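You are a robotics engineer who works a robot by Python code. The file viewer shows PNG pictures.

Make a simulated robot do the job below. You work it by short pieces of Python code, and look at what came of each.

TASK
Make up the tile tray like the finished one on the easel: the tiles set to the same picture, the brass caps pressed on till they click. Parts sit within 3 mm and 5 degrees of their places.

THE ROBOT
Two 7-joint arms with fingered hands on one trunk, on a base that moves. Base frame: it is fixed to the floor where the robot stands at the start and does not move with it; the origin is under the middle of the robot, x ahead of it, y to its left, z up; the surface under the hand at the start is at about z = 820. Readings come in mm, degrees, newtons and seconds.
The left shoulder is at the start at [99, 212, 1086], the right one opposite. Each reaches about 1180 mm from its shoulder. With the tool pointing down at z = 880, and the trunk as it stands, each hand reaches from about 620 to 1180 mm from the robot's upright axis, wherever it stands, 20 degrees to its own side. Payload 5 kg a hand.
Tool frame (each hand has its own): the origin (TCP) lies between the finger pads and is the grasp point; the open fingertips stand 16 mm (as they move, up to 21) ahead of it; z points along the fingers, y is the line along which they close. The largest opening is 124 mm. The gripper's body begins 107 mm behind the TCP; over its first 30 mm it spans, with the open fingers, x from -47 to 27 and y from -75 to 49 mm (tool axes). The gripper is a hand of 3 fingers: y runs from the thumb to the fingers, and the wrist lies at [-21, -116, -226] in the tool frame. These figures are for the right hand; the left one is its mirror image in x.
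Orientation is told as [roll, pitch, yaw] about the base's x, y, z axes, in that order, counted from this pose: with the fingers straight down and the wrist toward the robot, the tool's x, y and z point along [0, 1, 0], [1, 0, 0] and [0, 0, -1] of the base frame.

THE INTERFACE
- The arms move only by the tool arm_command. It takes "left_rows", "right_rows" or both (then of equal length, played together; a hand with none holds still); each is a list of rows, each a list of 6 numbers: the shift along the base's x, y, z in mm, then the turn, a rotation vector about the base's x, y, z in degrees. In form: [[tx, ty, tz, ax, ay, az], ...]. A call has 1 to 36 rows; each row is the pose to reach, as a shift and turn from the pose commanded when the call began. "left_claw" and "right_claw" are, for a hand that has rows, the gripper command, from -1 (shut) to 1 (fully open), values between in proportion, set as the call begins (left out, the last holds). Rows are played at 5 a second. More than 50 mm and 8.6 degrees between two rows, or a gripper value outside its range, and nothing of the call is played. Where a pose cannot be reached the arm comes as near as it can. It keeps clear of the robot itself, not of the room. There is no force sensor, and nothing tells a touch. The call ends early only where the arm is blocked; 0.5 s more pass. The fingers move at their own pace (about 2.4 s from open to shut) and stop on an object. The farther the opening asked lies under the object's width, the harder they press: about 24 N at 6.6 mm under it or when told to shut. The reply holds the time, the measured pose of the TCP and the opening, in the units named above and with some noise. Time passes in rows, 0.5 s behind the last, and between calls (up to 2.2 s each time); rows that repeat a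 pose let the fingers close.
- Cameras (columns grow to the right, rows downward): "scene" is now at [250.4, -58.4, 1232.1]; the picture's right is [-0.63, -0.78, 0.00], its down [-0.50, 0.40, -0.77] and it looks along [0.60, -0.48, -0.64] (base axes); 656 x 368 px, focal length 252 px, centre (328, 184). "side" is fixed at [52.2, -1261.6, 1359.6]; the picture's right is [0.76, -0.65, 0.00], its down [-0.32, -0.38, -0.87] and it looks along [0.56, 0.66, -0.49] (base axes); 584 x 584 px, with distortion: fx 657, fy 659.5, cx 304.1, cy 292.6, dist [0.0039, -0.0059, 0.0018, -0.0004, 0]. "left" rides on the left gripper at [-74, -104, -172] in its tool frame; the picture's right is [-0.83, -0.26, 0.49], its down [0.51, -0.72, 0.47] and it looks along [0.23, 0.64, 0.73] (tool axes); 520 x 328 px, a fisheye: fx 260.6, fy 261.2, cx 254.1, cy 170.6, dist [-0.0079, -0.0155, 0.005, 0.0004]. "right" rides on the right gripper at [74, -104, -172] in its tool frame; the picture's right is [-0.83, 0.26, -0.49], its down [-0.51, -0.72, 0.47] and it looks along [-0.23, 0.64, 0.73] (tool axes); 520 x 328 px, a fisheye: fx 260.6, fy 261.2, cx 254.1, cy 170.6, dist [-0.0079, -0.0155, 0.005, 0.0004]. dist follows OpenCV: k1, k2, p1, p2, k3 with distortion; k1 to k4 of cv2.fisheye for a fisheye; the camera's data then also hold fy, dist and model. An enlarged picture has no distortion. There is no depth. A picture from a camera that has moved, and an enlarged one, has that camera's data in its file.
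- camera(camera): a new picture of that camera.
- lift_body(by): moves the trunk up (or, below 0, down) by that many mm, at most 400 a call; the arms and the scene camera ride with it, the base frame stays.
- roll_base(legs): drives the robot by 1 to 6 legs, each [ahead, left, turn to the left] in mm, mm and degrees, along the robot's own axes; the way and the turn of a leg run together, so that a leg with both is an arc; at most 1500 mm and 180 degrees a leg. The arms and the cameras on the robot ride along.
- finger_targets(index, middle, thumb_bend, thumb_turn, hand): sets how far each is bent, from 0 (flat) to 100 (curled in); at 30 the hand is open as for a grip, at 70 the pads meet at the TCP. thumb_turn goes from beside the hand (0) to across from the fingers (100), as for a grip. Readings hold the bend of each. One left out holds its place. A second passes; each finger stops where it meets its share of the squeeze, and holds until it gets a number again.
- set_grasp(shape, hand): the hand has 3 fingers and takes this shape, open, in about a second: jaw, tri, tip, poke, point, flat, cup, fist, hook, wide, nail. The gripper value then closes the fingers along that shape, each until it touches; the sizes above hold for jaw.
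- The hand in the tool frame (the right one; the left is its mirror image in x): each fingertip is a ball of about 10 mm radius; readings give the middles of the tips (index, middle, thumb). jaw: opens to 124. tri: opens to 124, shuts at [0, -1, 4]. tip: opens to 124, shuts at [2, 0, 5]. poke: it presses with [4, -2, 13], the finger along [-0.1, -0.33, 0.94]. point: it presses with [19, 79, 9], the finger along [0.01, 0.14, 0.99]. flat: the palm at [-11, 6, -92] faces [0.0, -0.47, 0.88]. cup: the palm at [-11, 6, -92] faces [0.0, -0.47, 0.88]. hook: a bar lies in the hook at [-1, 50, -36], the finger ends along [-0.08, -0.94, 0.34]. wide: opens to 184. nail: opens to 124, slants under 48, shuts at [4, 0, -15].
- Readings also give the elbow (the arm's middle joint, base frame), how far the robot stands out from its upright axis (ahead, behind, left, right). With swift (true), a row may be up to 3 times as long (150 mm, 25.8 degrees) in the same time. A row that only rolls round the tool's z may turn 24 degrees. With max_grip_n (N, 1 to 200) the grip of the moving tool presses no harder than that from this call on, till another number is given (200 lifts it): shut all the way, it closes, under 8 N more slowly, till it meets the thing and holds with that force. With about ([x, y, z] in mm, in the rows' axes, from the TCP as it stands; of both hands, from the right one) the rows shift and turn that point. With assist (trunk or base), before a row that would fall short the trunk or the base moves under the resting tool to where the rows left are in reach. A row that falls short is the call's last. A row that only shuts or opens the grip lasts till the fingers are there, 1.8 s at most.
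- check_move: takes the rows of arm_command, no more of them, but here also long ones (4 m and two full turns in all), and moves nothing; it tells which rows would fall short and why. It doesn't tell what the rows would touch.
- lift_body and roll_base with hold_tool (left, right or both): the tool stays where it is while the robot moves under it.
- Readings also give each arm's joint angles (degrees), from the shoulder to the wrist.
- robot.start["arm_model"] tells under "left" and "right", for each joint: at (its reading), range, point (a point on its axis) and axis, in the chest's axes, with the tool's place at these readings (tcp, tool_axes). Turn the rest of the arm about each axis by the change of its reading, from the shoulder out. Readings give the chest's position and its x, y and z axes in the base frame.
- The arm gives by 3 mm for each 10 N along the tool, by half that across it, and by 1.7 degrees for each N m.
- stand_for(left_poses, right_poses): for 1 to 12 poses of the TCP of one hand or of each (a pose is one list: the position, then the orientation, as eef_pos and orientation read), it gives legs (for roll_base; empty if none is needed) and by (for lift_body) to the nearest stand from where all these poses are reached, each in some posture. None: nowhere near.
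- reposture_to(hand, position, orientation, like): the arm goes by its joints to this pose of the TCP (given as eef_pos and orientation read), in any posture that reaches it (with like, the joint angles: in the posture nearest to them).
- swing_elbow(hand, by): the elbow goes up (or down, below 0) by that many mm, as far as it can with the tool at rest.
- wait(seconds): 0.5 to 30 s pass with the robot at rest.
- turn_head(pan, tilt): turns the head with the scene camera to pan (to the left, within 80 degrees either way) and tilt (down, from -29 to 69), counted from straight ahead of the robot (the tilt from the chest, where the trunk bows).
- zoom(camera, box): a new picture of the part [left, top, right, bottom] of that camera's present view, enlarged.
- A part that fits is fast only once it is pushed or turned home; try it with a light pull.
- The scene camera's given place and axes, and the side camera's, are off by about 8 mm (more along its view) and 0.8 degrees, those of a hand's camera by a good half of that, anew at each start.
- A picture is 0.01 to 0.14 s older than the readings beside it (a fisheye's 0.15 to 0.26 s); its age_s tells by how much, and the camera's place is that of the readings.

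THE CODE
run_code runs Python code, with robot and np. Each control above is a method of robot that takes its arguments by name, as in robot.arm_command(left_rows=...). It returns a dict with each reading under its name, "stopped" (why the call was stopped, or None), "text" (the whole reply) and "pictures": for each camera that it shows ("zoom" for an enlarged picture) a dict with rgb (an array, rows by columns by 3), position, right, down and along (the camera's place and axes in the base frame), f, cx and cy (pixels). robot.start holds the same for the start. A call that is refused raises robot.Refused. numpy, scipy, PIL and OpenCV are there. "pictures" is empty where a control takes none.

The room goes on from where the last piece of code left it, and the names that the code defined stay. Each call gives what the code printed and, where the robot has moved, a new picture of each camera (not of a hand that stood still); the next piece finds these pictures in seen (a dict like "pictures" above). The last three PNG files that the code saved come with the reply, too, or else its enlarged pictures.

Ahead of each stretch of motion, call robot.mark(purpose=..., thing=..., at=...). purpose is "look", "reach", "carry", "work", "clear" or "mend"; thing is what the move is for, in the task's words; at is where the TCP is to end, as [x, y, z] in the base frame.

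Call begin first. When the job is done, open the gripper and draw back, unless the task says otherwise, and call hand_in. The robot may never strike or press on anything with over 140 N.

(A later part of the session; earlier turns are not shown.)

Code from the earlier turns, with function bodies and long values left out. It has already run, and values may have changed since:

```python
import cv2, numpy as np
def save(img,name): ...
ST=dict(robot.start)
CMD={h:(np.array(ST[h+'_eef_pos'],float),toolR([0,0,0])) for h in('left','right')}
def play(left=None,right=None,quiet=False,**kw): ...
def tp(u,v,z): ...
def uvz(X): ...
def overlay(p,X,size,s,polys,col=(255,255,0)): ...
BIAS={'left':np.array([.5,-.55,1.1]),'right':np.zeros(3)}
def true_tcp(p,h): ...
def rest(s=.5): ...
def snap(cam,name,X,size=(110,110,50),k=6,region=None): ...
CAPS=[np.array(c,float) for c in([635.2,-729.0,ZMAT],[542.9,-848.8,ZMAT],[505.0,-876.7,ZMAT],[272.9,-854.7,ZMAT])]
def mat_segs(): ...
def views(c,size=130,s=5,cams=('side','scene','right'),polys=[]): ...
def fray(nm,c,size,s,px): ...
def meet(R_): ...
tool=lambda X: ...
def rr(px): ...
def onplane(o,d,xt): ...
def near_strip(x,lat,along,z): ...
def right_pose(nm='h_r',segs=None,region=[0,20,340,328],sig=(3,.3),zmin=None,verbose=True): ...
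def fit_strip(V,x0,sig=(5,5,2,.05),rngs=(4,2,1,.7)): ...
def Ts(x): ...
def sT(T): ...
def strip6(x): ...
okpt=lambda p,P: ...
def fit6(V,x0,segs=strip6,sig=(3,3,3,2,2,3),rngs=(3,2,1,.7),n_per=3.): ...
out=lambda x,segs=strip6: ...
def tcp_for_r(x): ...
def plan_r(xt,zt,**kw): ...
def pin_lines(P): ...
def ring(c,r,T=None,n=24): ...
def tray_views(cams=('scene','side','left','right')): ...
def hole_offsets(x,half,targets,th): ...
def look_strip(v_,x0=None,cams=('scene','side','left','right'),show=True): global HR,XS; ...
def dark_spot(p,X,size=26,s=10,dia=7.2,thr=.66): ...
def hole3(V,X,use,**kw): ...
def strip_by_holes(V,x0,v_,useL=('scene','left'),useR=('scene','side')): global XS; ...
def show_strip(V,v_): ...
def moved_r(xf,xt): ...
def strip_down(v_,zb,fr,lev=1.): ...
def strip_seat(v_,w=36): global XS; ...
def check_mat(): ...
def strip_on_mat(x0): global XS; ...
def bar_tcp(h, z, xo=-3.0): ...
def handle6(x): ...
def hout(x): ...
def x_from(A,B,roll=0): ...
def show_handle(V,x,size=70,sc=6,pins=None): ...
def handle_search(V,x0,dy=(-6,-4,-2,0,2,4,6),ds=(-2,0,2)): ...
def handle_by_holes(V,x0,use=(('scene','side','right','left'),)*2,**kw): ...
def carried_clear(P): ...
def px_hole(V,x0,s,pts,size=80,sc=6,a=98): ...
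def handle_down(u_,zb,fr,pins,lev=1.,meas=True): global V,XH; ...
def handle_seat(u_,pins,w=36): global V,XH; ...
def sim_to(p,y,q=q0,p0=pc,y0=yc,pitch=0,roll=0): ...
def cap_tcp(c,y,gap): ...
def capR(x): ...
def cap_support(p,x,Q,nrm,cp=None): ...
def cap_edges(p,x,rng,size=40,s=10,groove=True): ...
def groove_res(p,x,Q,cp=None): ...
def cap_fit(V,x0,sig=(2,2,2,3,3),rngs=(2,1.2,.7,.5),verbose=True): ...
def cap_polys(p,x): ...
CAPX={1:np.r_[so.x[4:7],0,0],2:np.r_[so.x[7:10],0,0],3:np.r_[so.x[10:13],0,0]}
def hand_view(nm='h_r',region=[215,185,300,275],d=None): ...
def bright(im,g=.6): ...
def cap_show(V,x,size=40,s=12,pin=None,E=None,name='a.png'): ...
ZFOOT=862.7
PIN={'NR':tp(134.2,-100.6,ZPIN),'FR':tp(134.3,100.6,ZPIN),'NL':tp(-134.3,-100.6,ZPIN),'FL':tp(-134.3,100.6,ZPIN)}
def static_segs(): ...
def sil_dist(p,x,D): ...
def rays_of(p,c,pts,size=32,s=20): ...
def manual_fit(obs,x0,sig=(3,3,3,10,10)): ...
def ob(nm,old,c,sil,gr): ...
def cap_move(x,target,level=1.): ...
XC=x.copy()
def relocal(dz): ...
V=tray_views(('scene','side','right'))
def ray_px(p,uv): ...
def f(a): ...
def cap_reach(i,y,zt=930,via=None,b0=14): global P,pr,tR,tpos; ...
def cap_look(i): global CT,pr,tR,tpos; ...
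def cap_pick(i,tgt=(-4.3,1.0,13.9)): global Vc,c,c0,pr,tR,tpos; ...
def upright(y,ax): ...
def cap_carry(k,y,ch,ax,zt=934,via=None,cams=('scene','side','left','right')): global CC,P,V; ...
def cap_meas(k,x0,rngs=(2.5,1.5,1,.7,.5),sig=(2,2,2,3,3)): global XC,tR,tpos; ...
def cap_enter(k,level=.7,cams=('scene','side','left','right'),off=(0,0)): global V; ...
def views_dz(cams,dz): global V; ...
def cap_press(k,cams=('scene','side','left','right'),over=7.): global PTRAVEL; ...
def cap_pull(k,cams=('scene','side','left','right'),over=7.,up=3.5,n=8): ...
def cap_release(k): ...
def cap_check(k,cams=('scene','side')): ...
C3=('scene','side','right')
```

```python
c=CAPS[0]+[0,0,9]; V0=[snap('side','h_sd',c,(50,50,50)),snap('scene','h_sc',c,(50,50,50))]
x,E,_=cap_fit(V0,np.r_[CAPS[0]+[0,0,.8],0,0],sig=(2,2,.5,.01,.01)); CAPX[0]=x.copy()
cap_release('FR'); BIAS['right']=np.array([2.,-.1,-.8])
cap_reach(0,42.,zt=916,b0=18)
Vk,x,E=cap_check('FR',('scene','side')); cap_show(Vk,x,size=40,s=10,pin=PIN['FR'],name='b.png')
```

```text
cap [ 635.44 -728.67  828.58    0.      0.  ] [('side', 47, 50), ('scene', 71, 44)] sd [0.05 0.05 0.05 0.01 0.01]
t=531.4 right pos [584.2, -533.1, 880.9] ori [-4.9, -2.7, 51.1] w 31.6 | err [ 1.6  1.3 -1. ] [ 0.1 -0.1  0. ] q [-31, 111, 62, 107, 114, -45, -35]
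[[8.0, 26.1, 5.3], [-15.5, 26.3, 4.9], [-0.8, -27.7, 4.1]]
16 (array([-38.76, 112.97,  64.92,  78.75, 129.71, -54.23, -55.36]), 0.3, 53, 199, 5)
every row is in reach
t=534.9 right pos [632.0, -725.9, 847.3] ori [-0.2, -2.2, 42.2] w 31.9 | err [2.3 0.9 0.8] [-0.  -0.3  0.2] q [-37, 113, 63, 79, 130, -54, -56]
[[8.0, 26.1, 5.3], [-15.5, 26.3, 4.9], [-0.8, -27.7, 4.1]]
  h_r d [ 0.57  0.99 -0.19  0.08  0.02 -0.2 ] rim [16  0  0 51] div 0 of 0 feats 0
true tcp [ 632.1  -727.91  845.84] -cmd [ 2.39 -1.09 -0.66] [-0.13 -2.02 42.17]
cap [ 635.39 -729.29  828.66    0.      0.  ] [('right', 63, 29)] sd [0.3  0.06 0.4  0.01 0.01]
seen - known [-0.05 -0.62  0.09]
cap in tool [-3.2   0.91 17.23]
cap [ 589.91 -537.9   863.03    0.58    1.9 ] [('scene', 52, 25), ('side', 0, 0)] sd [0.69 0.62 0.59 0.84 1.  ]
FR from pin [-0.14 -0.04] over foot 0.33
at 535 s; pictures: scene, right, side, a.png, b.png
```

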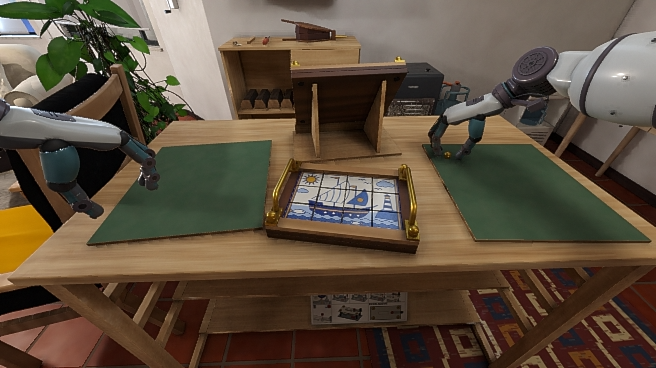

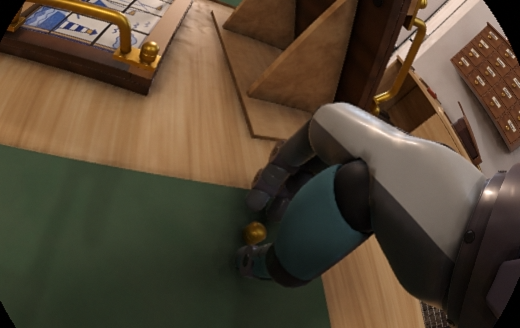

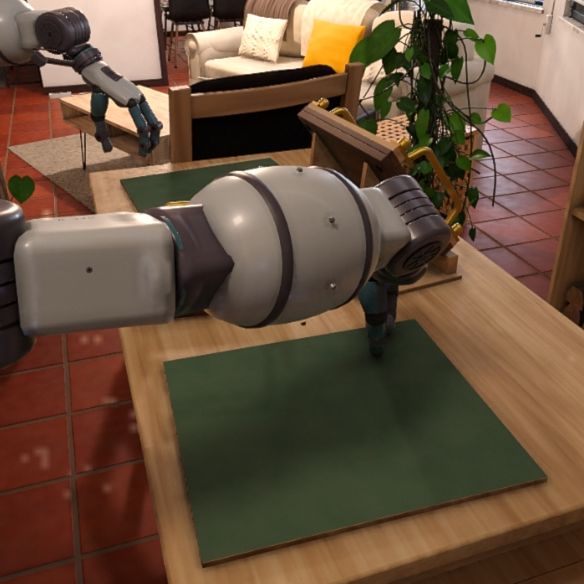

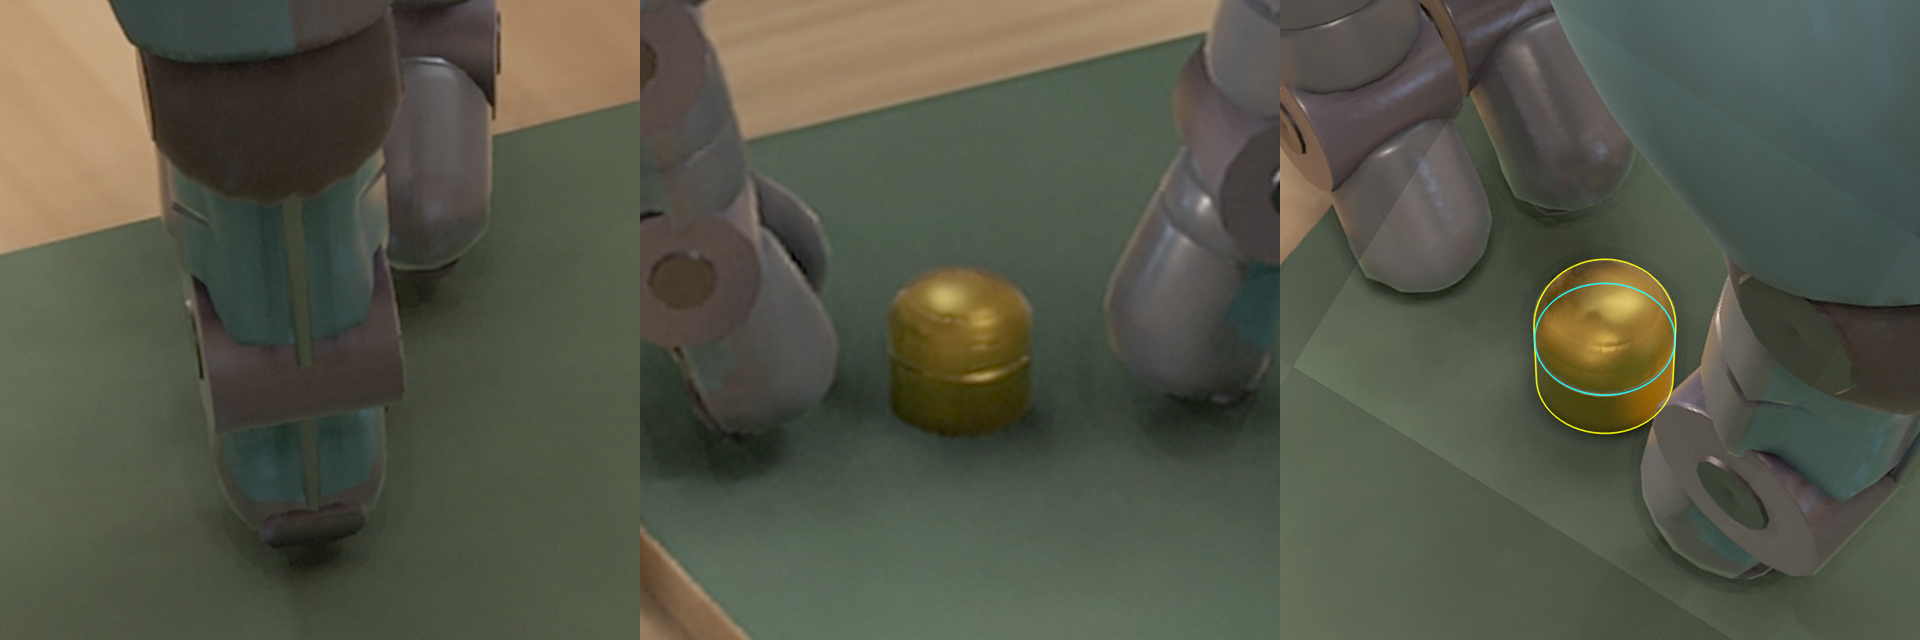

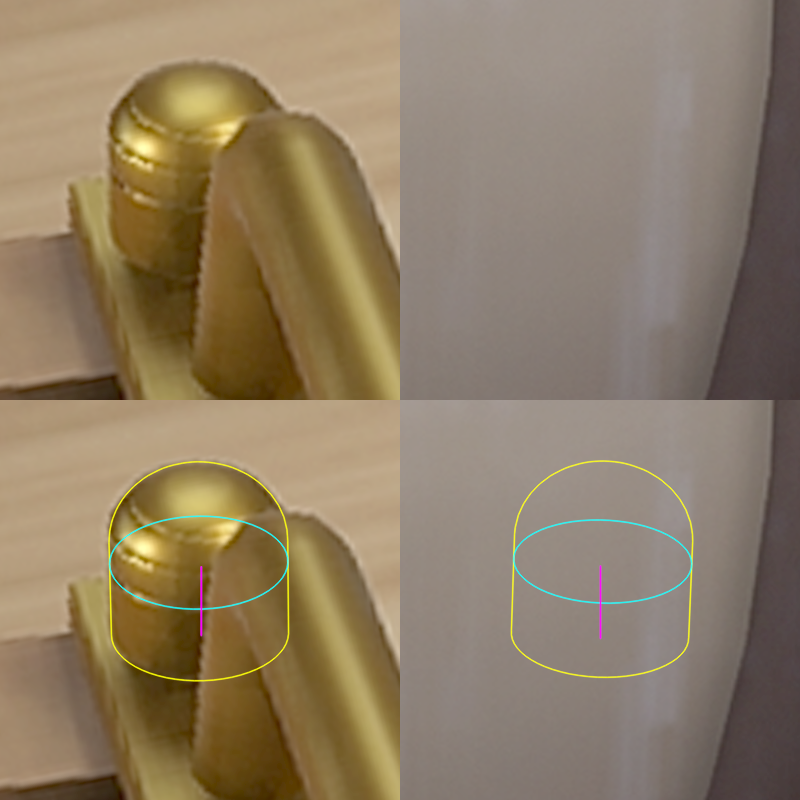

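```python
BIAS['right']=np.array([2.2,-.6,-1.2])
x=cap_pick(0,tgt=(-4.3,1.0,14.3))
```

```text
shift [-0.73  0.83 -2.93]
t=537.2 right pos [629.8, -725.8, 845.6] ori [-0.4, -2.0, 42.2] w 6.0 | err [0.8 0.2 2. ] [-0.3 -0.3  0.2] q [-37, 113, 63, 79, 130, -54, -56]
[[7.4, 8.2, 4.2], [-16.4, 11.1, 4.5], [0.1, -18.1, 3.2]]
t=538.9 right pos [631.4, -725.0, 857.4] ori [-0.3, -2.2, 42.2] w 5.0 | err [ 2.4  1.  -0.2] [-0.1 -0.3  0.2] q [-36, 113, 63, 79, 130, -54, -55]
[[9.2, 7.9, 5.6], [-17.1, 13.7, 5.1], [-0.6, -17.0, 3.7]]
  h_r d [-1.02  1.91  0.02  0.08 -0.03 -0.21] rim [15  0  0 49] div 0 of 0 feats 0
true tcp [ 630.24 -727.51  855.01] -cmd [ 1.27 -1.52 -2.56] [-0.1 -2.  42.2]
cap [ 633.63 -731.44  840.96   -1.78    3.24] [('side', 3, 14), ('scene', 4, 3), ('right', 22, 1)] sd [0.3  0.22 0.2  1.27 2.01]
cap in tool [-5.16 -0.62 14.05] [ -0.96   5.58 -57.02]
at 539 s; pictures: scene, right, side, a.png
```

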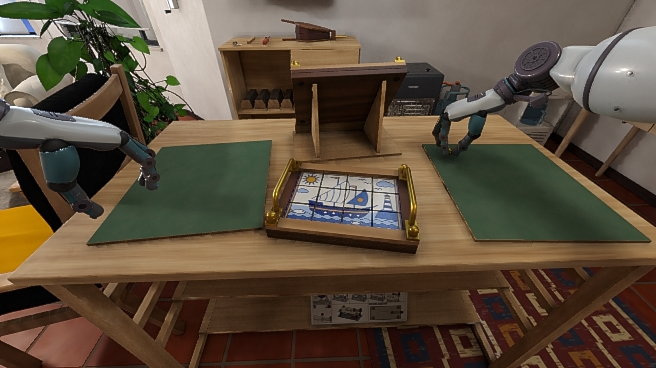

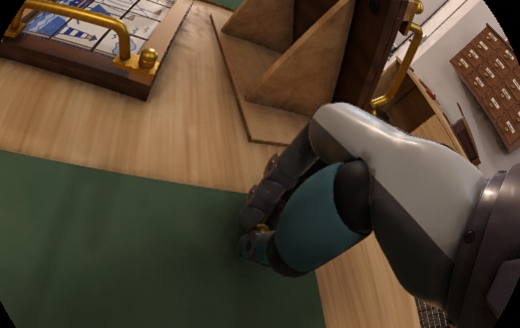

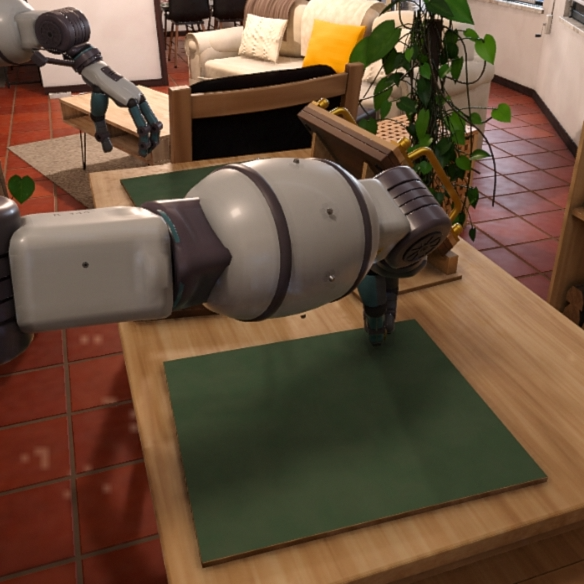

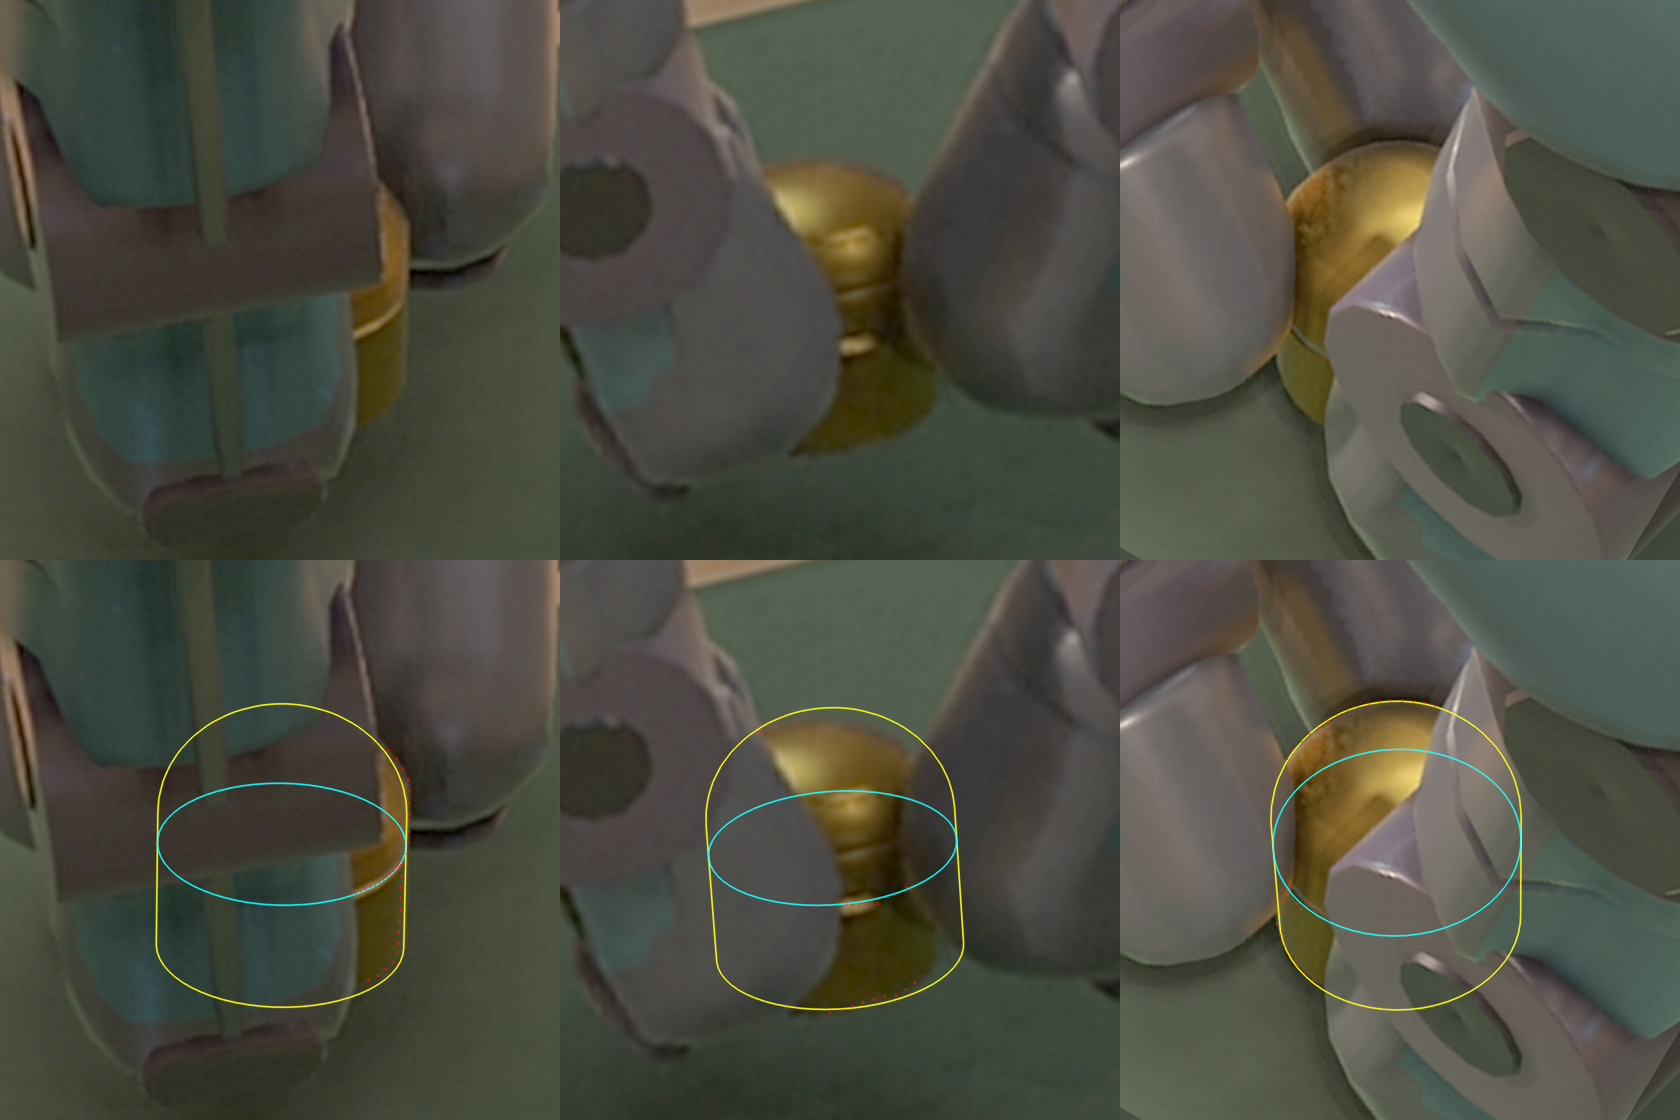

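```python
BIAS['right']=np.array([1.2,-.3,-.3])
cap_carry('FL',49.,(-4.7,.7,16.),(-4.,2.8,-57.1),zt=932,via=tp(175,70,0)[:2])
```

```text
25 (array([-31.57, 141.52,  61.85,  97.13, 108.67, -34.85, -10.1 ]), 0.3, 45, 213, 6) [-4.  -2.8 49.1]
every row is in reach
t=544.3 right pos [723.5, -302.6, 895.9] ori [-4.1, -3.2, 49.0] w 6.4 | err [3.  1.5 0. ] [ 0.2 -0.3 -0.1] q [-32, 141, 62, 97, 108, -35, -10]
[[7.8, 7.0, 5.8], [-15.5, 12.4, 4.4], [-1.3, -17.4, 2.9]]
  h_right d [-1.45  0.81  0.93  0.14  0.29  0.22] rim [ 0 34  0 41 12 20 11  0] div 39 of 55 feats 90
cap [ 728.04 -307.83  879.58   -0.02    0.13] [('scene', 14, 11), ('side', 21, 13), ('left', 11, 2), ('right', 21, 8)] sd [0.13 0.15 0.09 0.8  0.77]
from pin [0.11 1.24 8.58] over foot 16.88 in tool [-5.92  0.39 15.36] [ -4.1   3.2 -57.1] tcp-cmd [ 1.5  -0.04 -1.43]
at 545 s; pictures: scene, right, side, a.png
```

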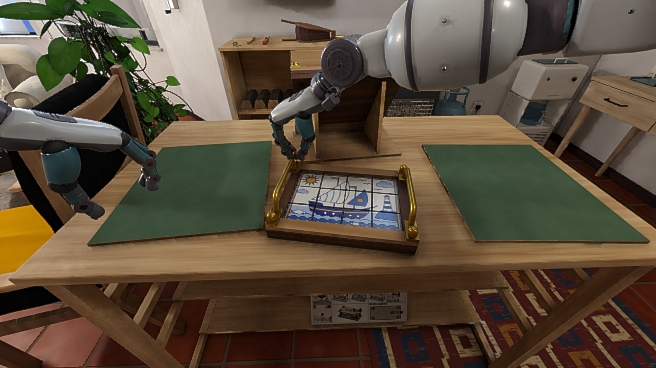

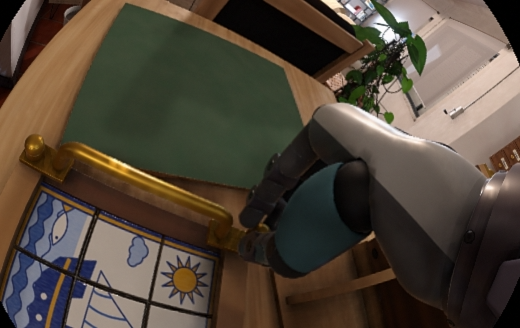

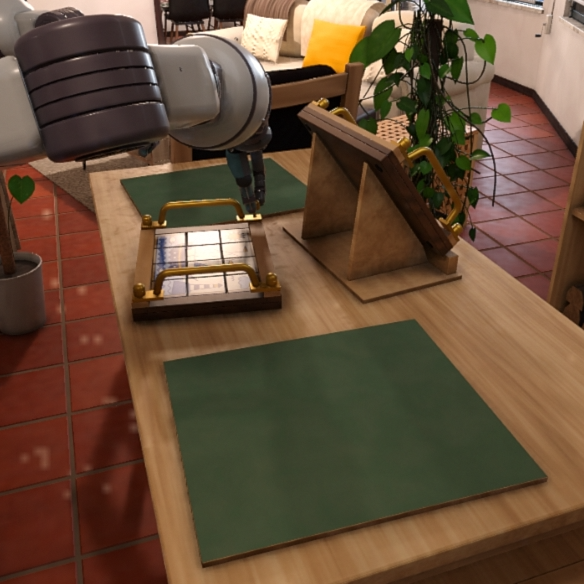

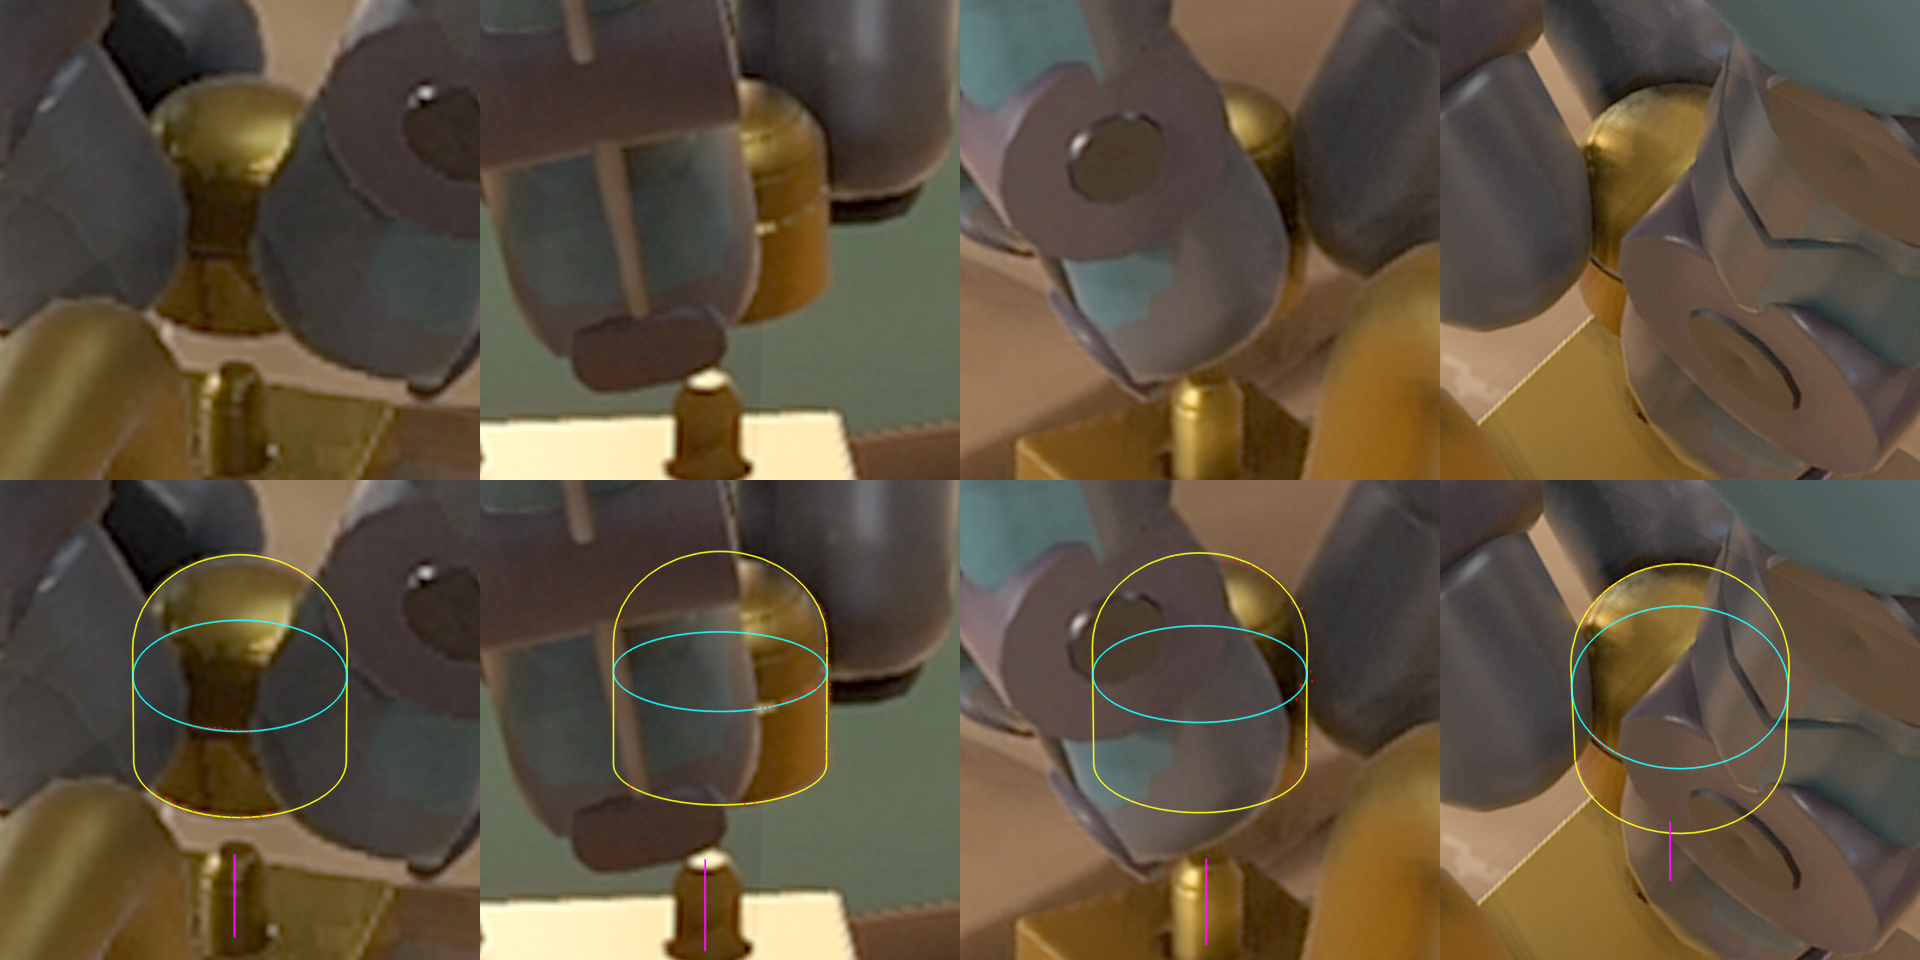

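```python
BIAS['right']=np.array([1.4,-.1,-1.])
cap_enter('FL',off=(0,.15))
e=uvz(XC[:3])-uvz(PIN['FL'])
if np.hypot(e[0],e[1])<.9 and e[2]<-2:
    cap_press('FL')
```

```text
t=546.4 right pos [721.9, -302.9, 883.7] ori [-4.0, -3.2, 49.0] w 6.4 | err [ 2.3  0.6 -0.6] [ 0.3 -0.2 -0.1] q [-33, 141, 62, 97, 107, -34, -9]
[[7.8, 7.0, 5.8], [-15.5, 12.4, 4.4], [-1.3, -17.4, 2.9]]
  h_right d [-0.    0.19 -1.06  0.11  0.25  0.24] rim [ 0 34  0 41 12 19 10  0] div 32 of 54 feats 90
cap [ 727.27 -307.52  868.14    0.37   -0.99] [('scene', 8, 10), ('side', 22, 8), ('left', 8, 1), ('right', 15, 10)] sd [0.14 0.13 0.1  0.67 0.89]
from pin [ 0.24  0.42 -2.86] over foot 5.44 in tool [-5.97  0.64 16.85] [ -3.5   2.2 -57.1] tcp-cmd [ 1.29 -0.51  0.17]
t=548.3 right pos [721.4, -301.4, 877.9] ori [-4.2, -3.1, 49.1] w 4.7 | err [1.8 2.1 5.3] [ 0.1 -0.3 -0. ] q [-33, 142, 62, 97, 106, -33, -9]
[[8.0, 5.2, 4.5], [-15.3, 12.6, 4.3], [-0.3, -14.9, 2.6]]
  h_right d [-1.48  0.59 -0.3   0.14  0.35  0.2 ] rim [ 0 35  0 41 11 17  9  0] div 32 of 52 feats 87
cap [ 727.05 -307.77  863.8    -3.58   -1.41] [('scene', 14, 2), ('side', 14, 14), ('left', 8, 0), ('right', 7, 0)] sd [0.2  0.19 0.09 0.9  1.16]
from pin [ 0.56  0.36 -7.2 ] over foot 1.1 in tool [-6.57  0.26 14.81] [ -0.7   5.  -57.1] tcp-cmd [ 1.04 -0.1   5.4 ]
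at 548 s; pictures: scene, right, side, a.png
```

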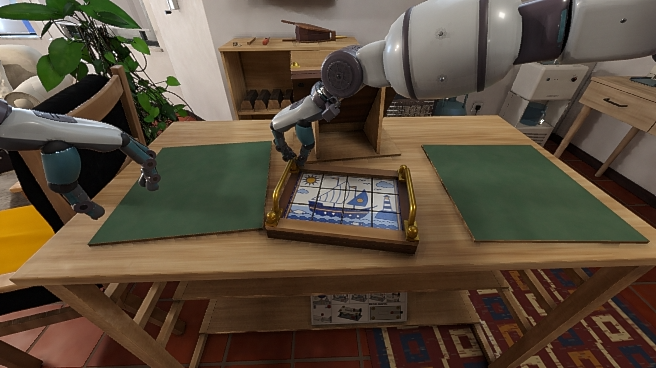

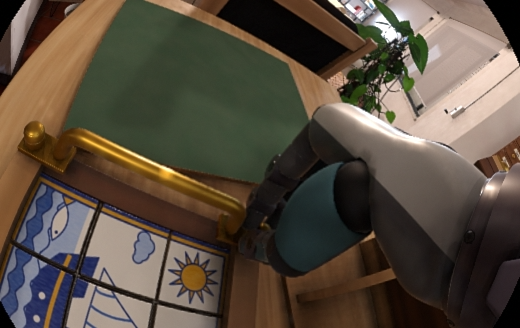

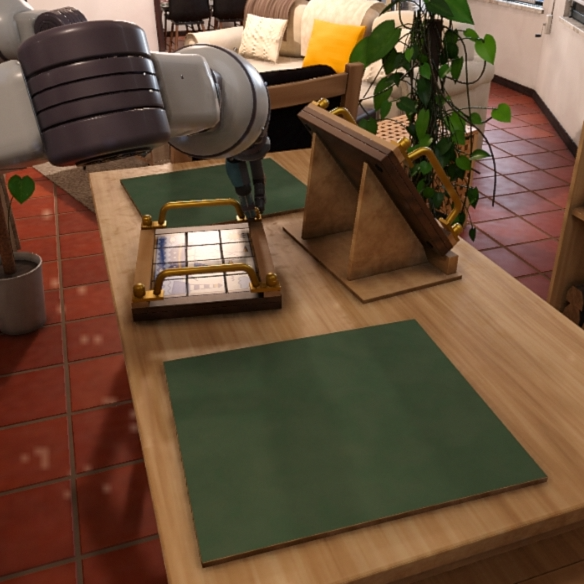

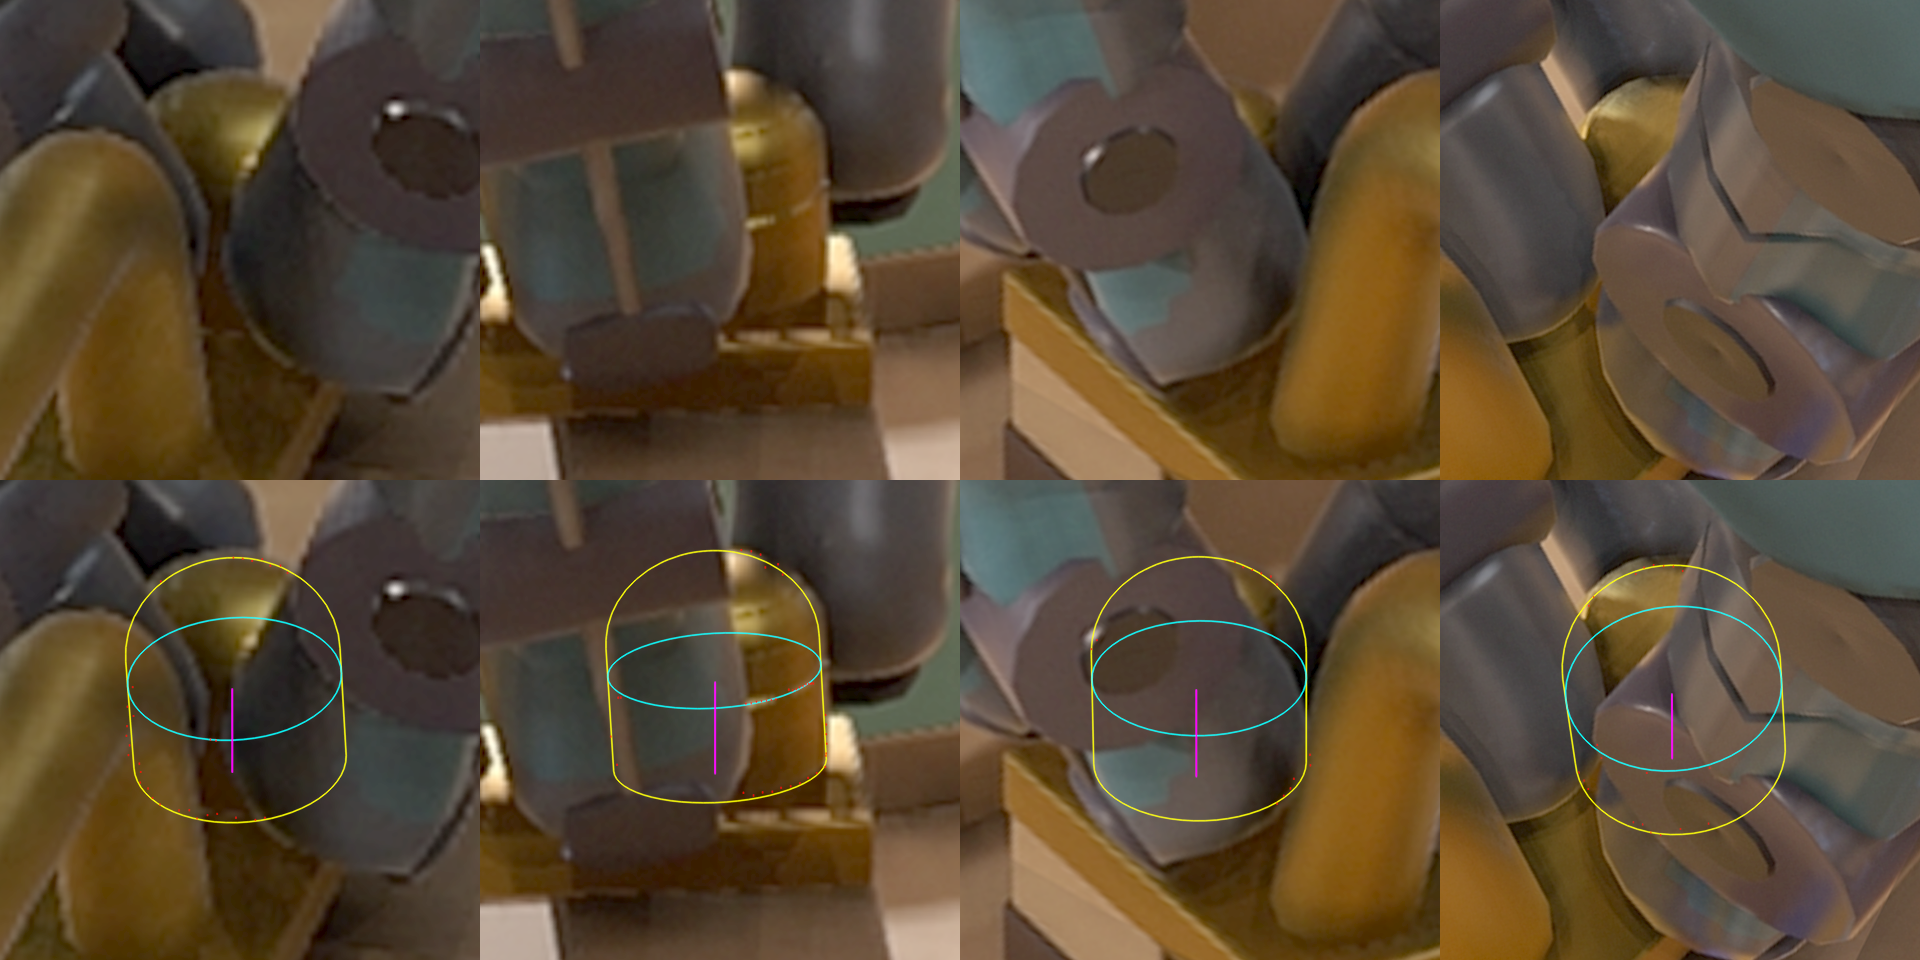

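```python
for z0 in(.8,1.5,2.2):
    x,E,n=cap_fit(V,np.r_[PIN['FL'][:2],ZFOOT+z0,0,0],sig=(.4,.4,2,.3,.3),rngs=(1.,.7,.5)); print(z0,(uvz(x[:3])-uvz(PIN['FL'])).round(2),round(x[2]-ZFOOT,2),n)
CC=np.r_[PIN['FL'][:2],ZFOOT+9]
save(np.vstack([np.hstack([bright(overlay(v,CC,32,15,pl(v)),.6) for v in V]) for pl in(lambda v:[],lambda v:cap_polys(v,np.r_[PIN['FL'][:2],ZFOOT+.8,0,0]))]),'a.png')
```

```text
cap [ 727.39 -307.34  864.23   -0.06    0.01] [('scene', 9, 2), ('side', 27, 11), ('left', 3, 0), ('right', 7, 1)] sd [0.1  0.11 0.09 0.28 0.29]
0.8 [ 0.02  0.43 -6.77] 1.53 60
cap [ 727.41 -307.33  864.24   -0.07    0.01] [('scene', 12, 2), ('side', 27, 11), ('left', 3, 0), ('right', 9, 0)] sd [0.1  0.1  0.09 0.28 0.29]
1.5 [ 0.    0.44 -6.76] 1.54 64
cap [ 727.39 -307.34  864.24   -0.06    0.01] [('scene', 13, 2), ('side', 28, 11), ('left', 2, 0), ('right', 10, 0)] sd [0.1  0.1  0.09 0.28 0.29]
2.2 [ 0.02  0.43 -6.76] 1.54 66
at 548 s; pictures: a.png
```

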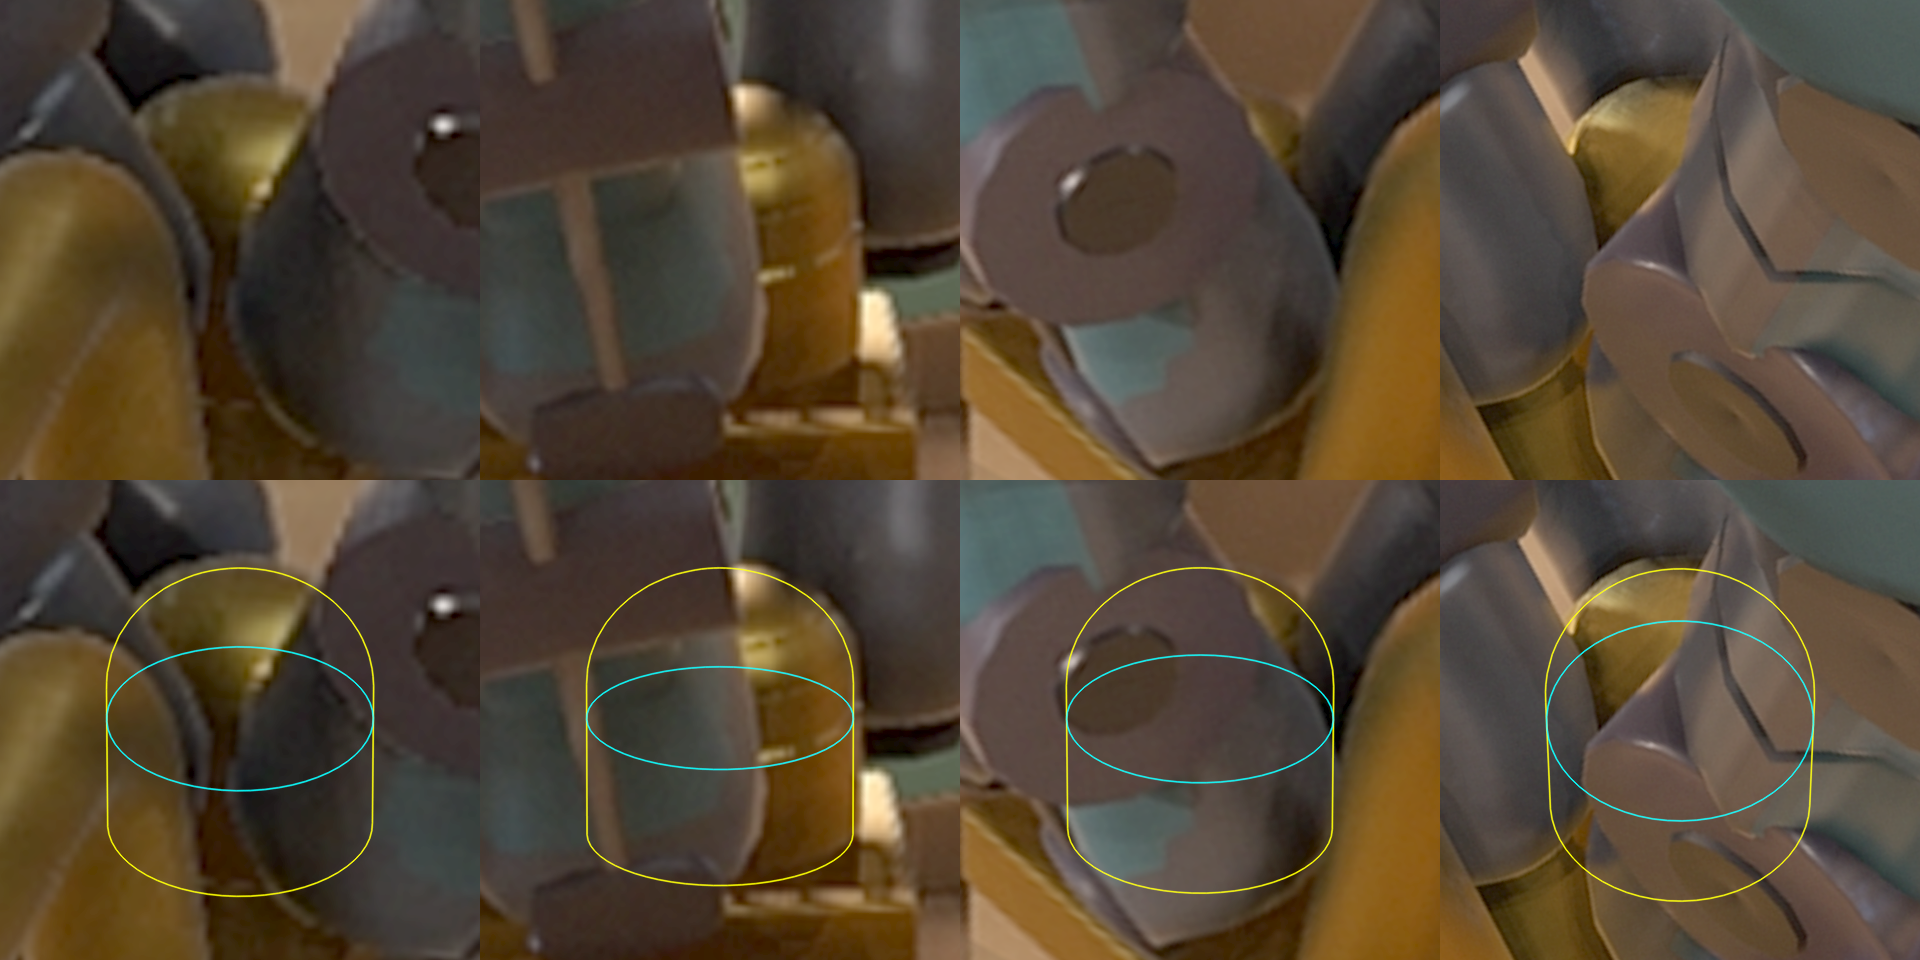

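```python
p,R=CMD['right']
robot.mark(purpose='work',thing='brass cap',at=(p-[0,0,3]).round().tolist())
play(right=[(p-[0,0,z],R) for z in(1,2.2,3)]); rest(); print(ST['right_fingertips'])
views_dz(('scene','side','left','right'),9.)
def cap_height(k):
    x,E,n=cap_fit(V,np.r_[PIN[k][:2],ZFOOT+1.1,0,0],sig=(.4,.4,2,.3,.3),rngs=(1.2,.8,.5)); print((uvz(x[:3])-uvz(PIN[k])).round(2),'over foot',round(x[2]-ZFOOT,2),n)
    tpos,tR=true_tcp(V[-1],'right'); print('tcp-cmd',(tpos-CMD['right'][0]).round(2),'in tool',(tR.T@(x[:3]-tpos)).round(2))
    CC=np.r_[PIN[k][:2],ZFOOT+9]
    save(np.vstack([np.hstack([bright(overlay(v,CC,32,15,pl(v)),.6) for v in V]) for pl in(lambda v:[],lambda v:cap_polys(v,np.r_[PIN[k][:2],ZFOOT+.8,0,0]))]),'a.png')
cap_height('FL')
```

```text
t=549.0 right pos [720.8, -301.4, 877.8] ori [-4.0, -3.3, 48.8] w 4.7 | err [1.2 2.1 8.2] [ 0.4 -0.2 -0.3] q [-34, 141, 62, 97, 106, -34, -9]
[[6.8, 4.5, 4.3], [-15.3, 12.6, 4.3], [-0.3, -14.9, 2.6]]
  h_right d [-1.76  0.54  0.1   0.15  0.32  0.34] rim [ 0 33  0 41 11 19  9  0] div 31 of 50 feats 85
cap [ 727.33 -307.3   863.33   -0.01    0.03] [('scene', 10, 1), ('side', 16, 13), ('left', 7, 0), ('right', 11, 0)] sd [0.12 0.1  0.08 0.28 0.29]
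[ 0.02  0.36 -7.67] over foot 0.63 58
tcp-cmd [0.9  0.28 7.36] in tool [-6.88  0.63 14.25]
at 550 s; pictures: scene, side, a.png
```

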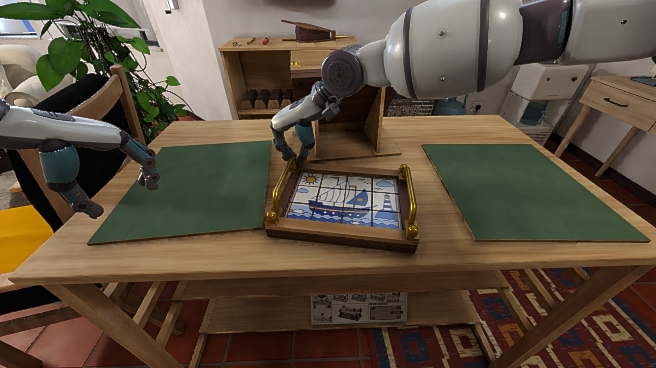

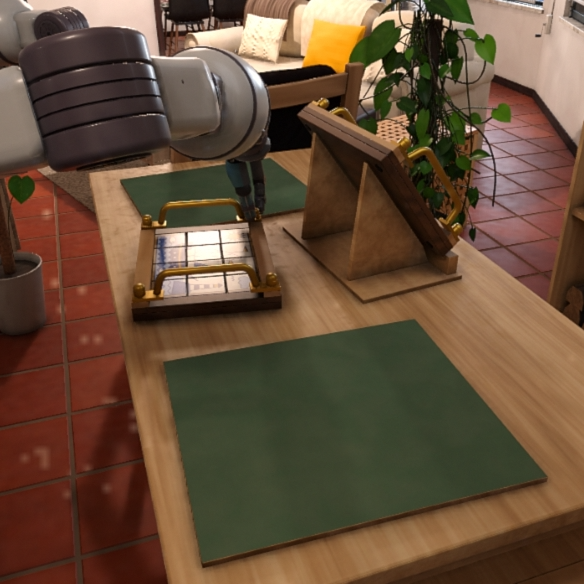

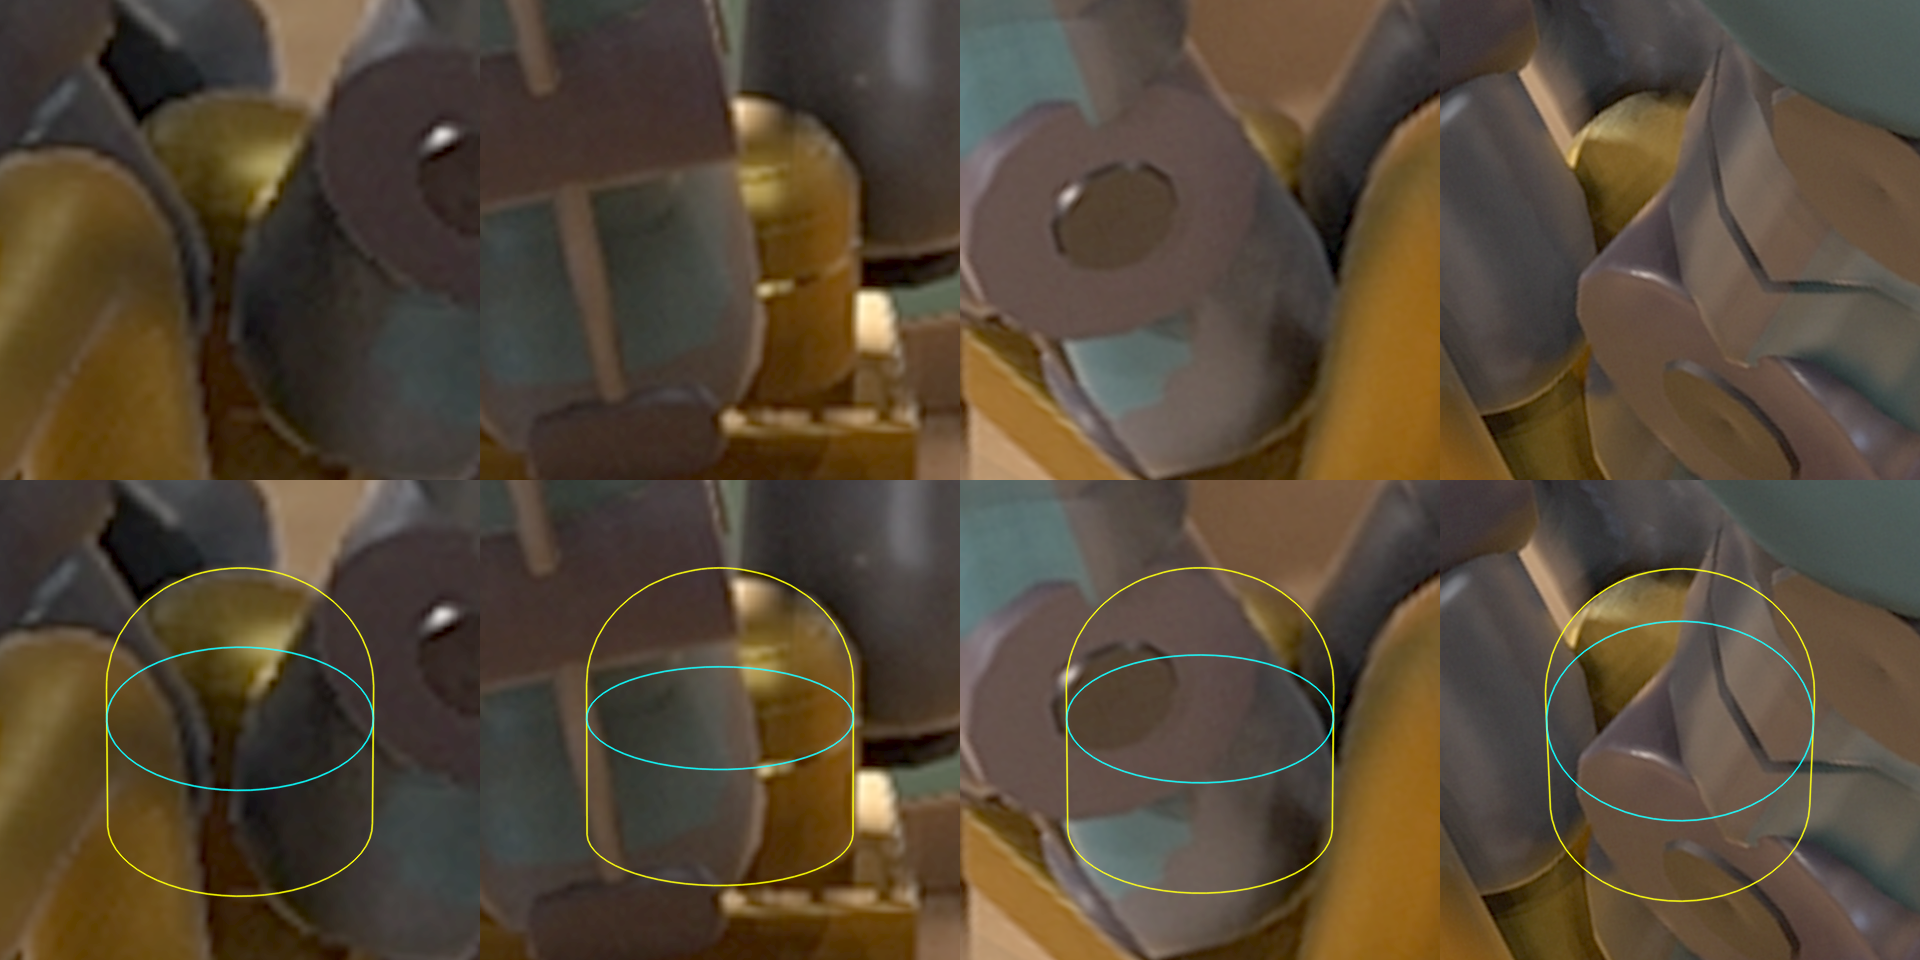

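```python
p,R=CMD['right']
robot.mark(purpose='work',thing='brass cap',at=(p+[0,0,12]).round().tolist())
play(right=[(p+[0,0,z],R) for z in(2.4,5.4,7.8,9.2,10.5,11.6,12)],right_claw=-1,max_grip_n=8); print(ST['right_fingertips'])
views_dz(('scene','side','left','right'),-1.); cap_height('FL')
```

```text
t=551.4 right pos [720.8, -302.9, 879.4] ori [-4.0, -3.1, 49.0] w 5.2 | err [ 1.2  0.6 -2.2] [ 0.2 -0.1 -0.1] q [-33, 141, 62, 97, 106, -34, -9]
[[8.7, 6.6, 3.5], [-15.7, 12.4, 4.9], [-0.4, -16.0, 2.8]]
  h_right d [-0.89  0.79  0.05  0.08  0.24  0.31] rim [ 0 35  0 41 11 17  9  0] div 30 of 50 feats 87
cap [ 727.46 -307.38  863.46    0.06    0.1 ] [('scene', 9, 0), ('side', 21, 12), ('left', 8, 0), ('right', 22, 5)] sd [0.1  0.1  0.09 0.28 0.29]
[ 0.01  0.51 -7.54] over foot 0.76 77
tcp-cmd [ 1.26 -0.39 -2.44] in tool [-6.18  0.84 16.29]
at 551 s; pictures: scene, side, a.png
```

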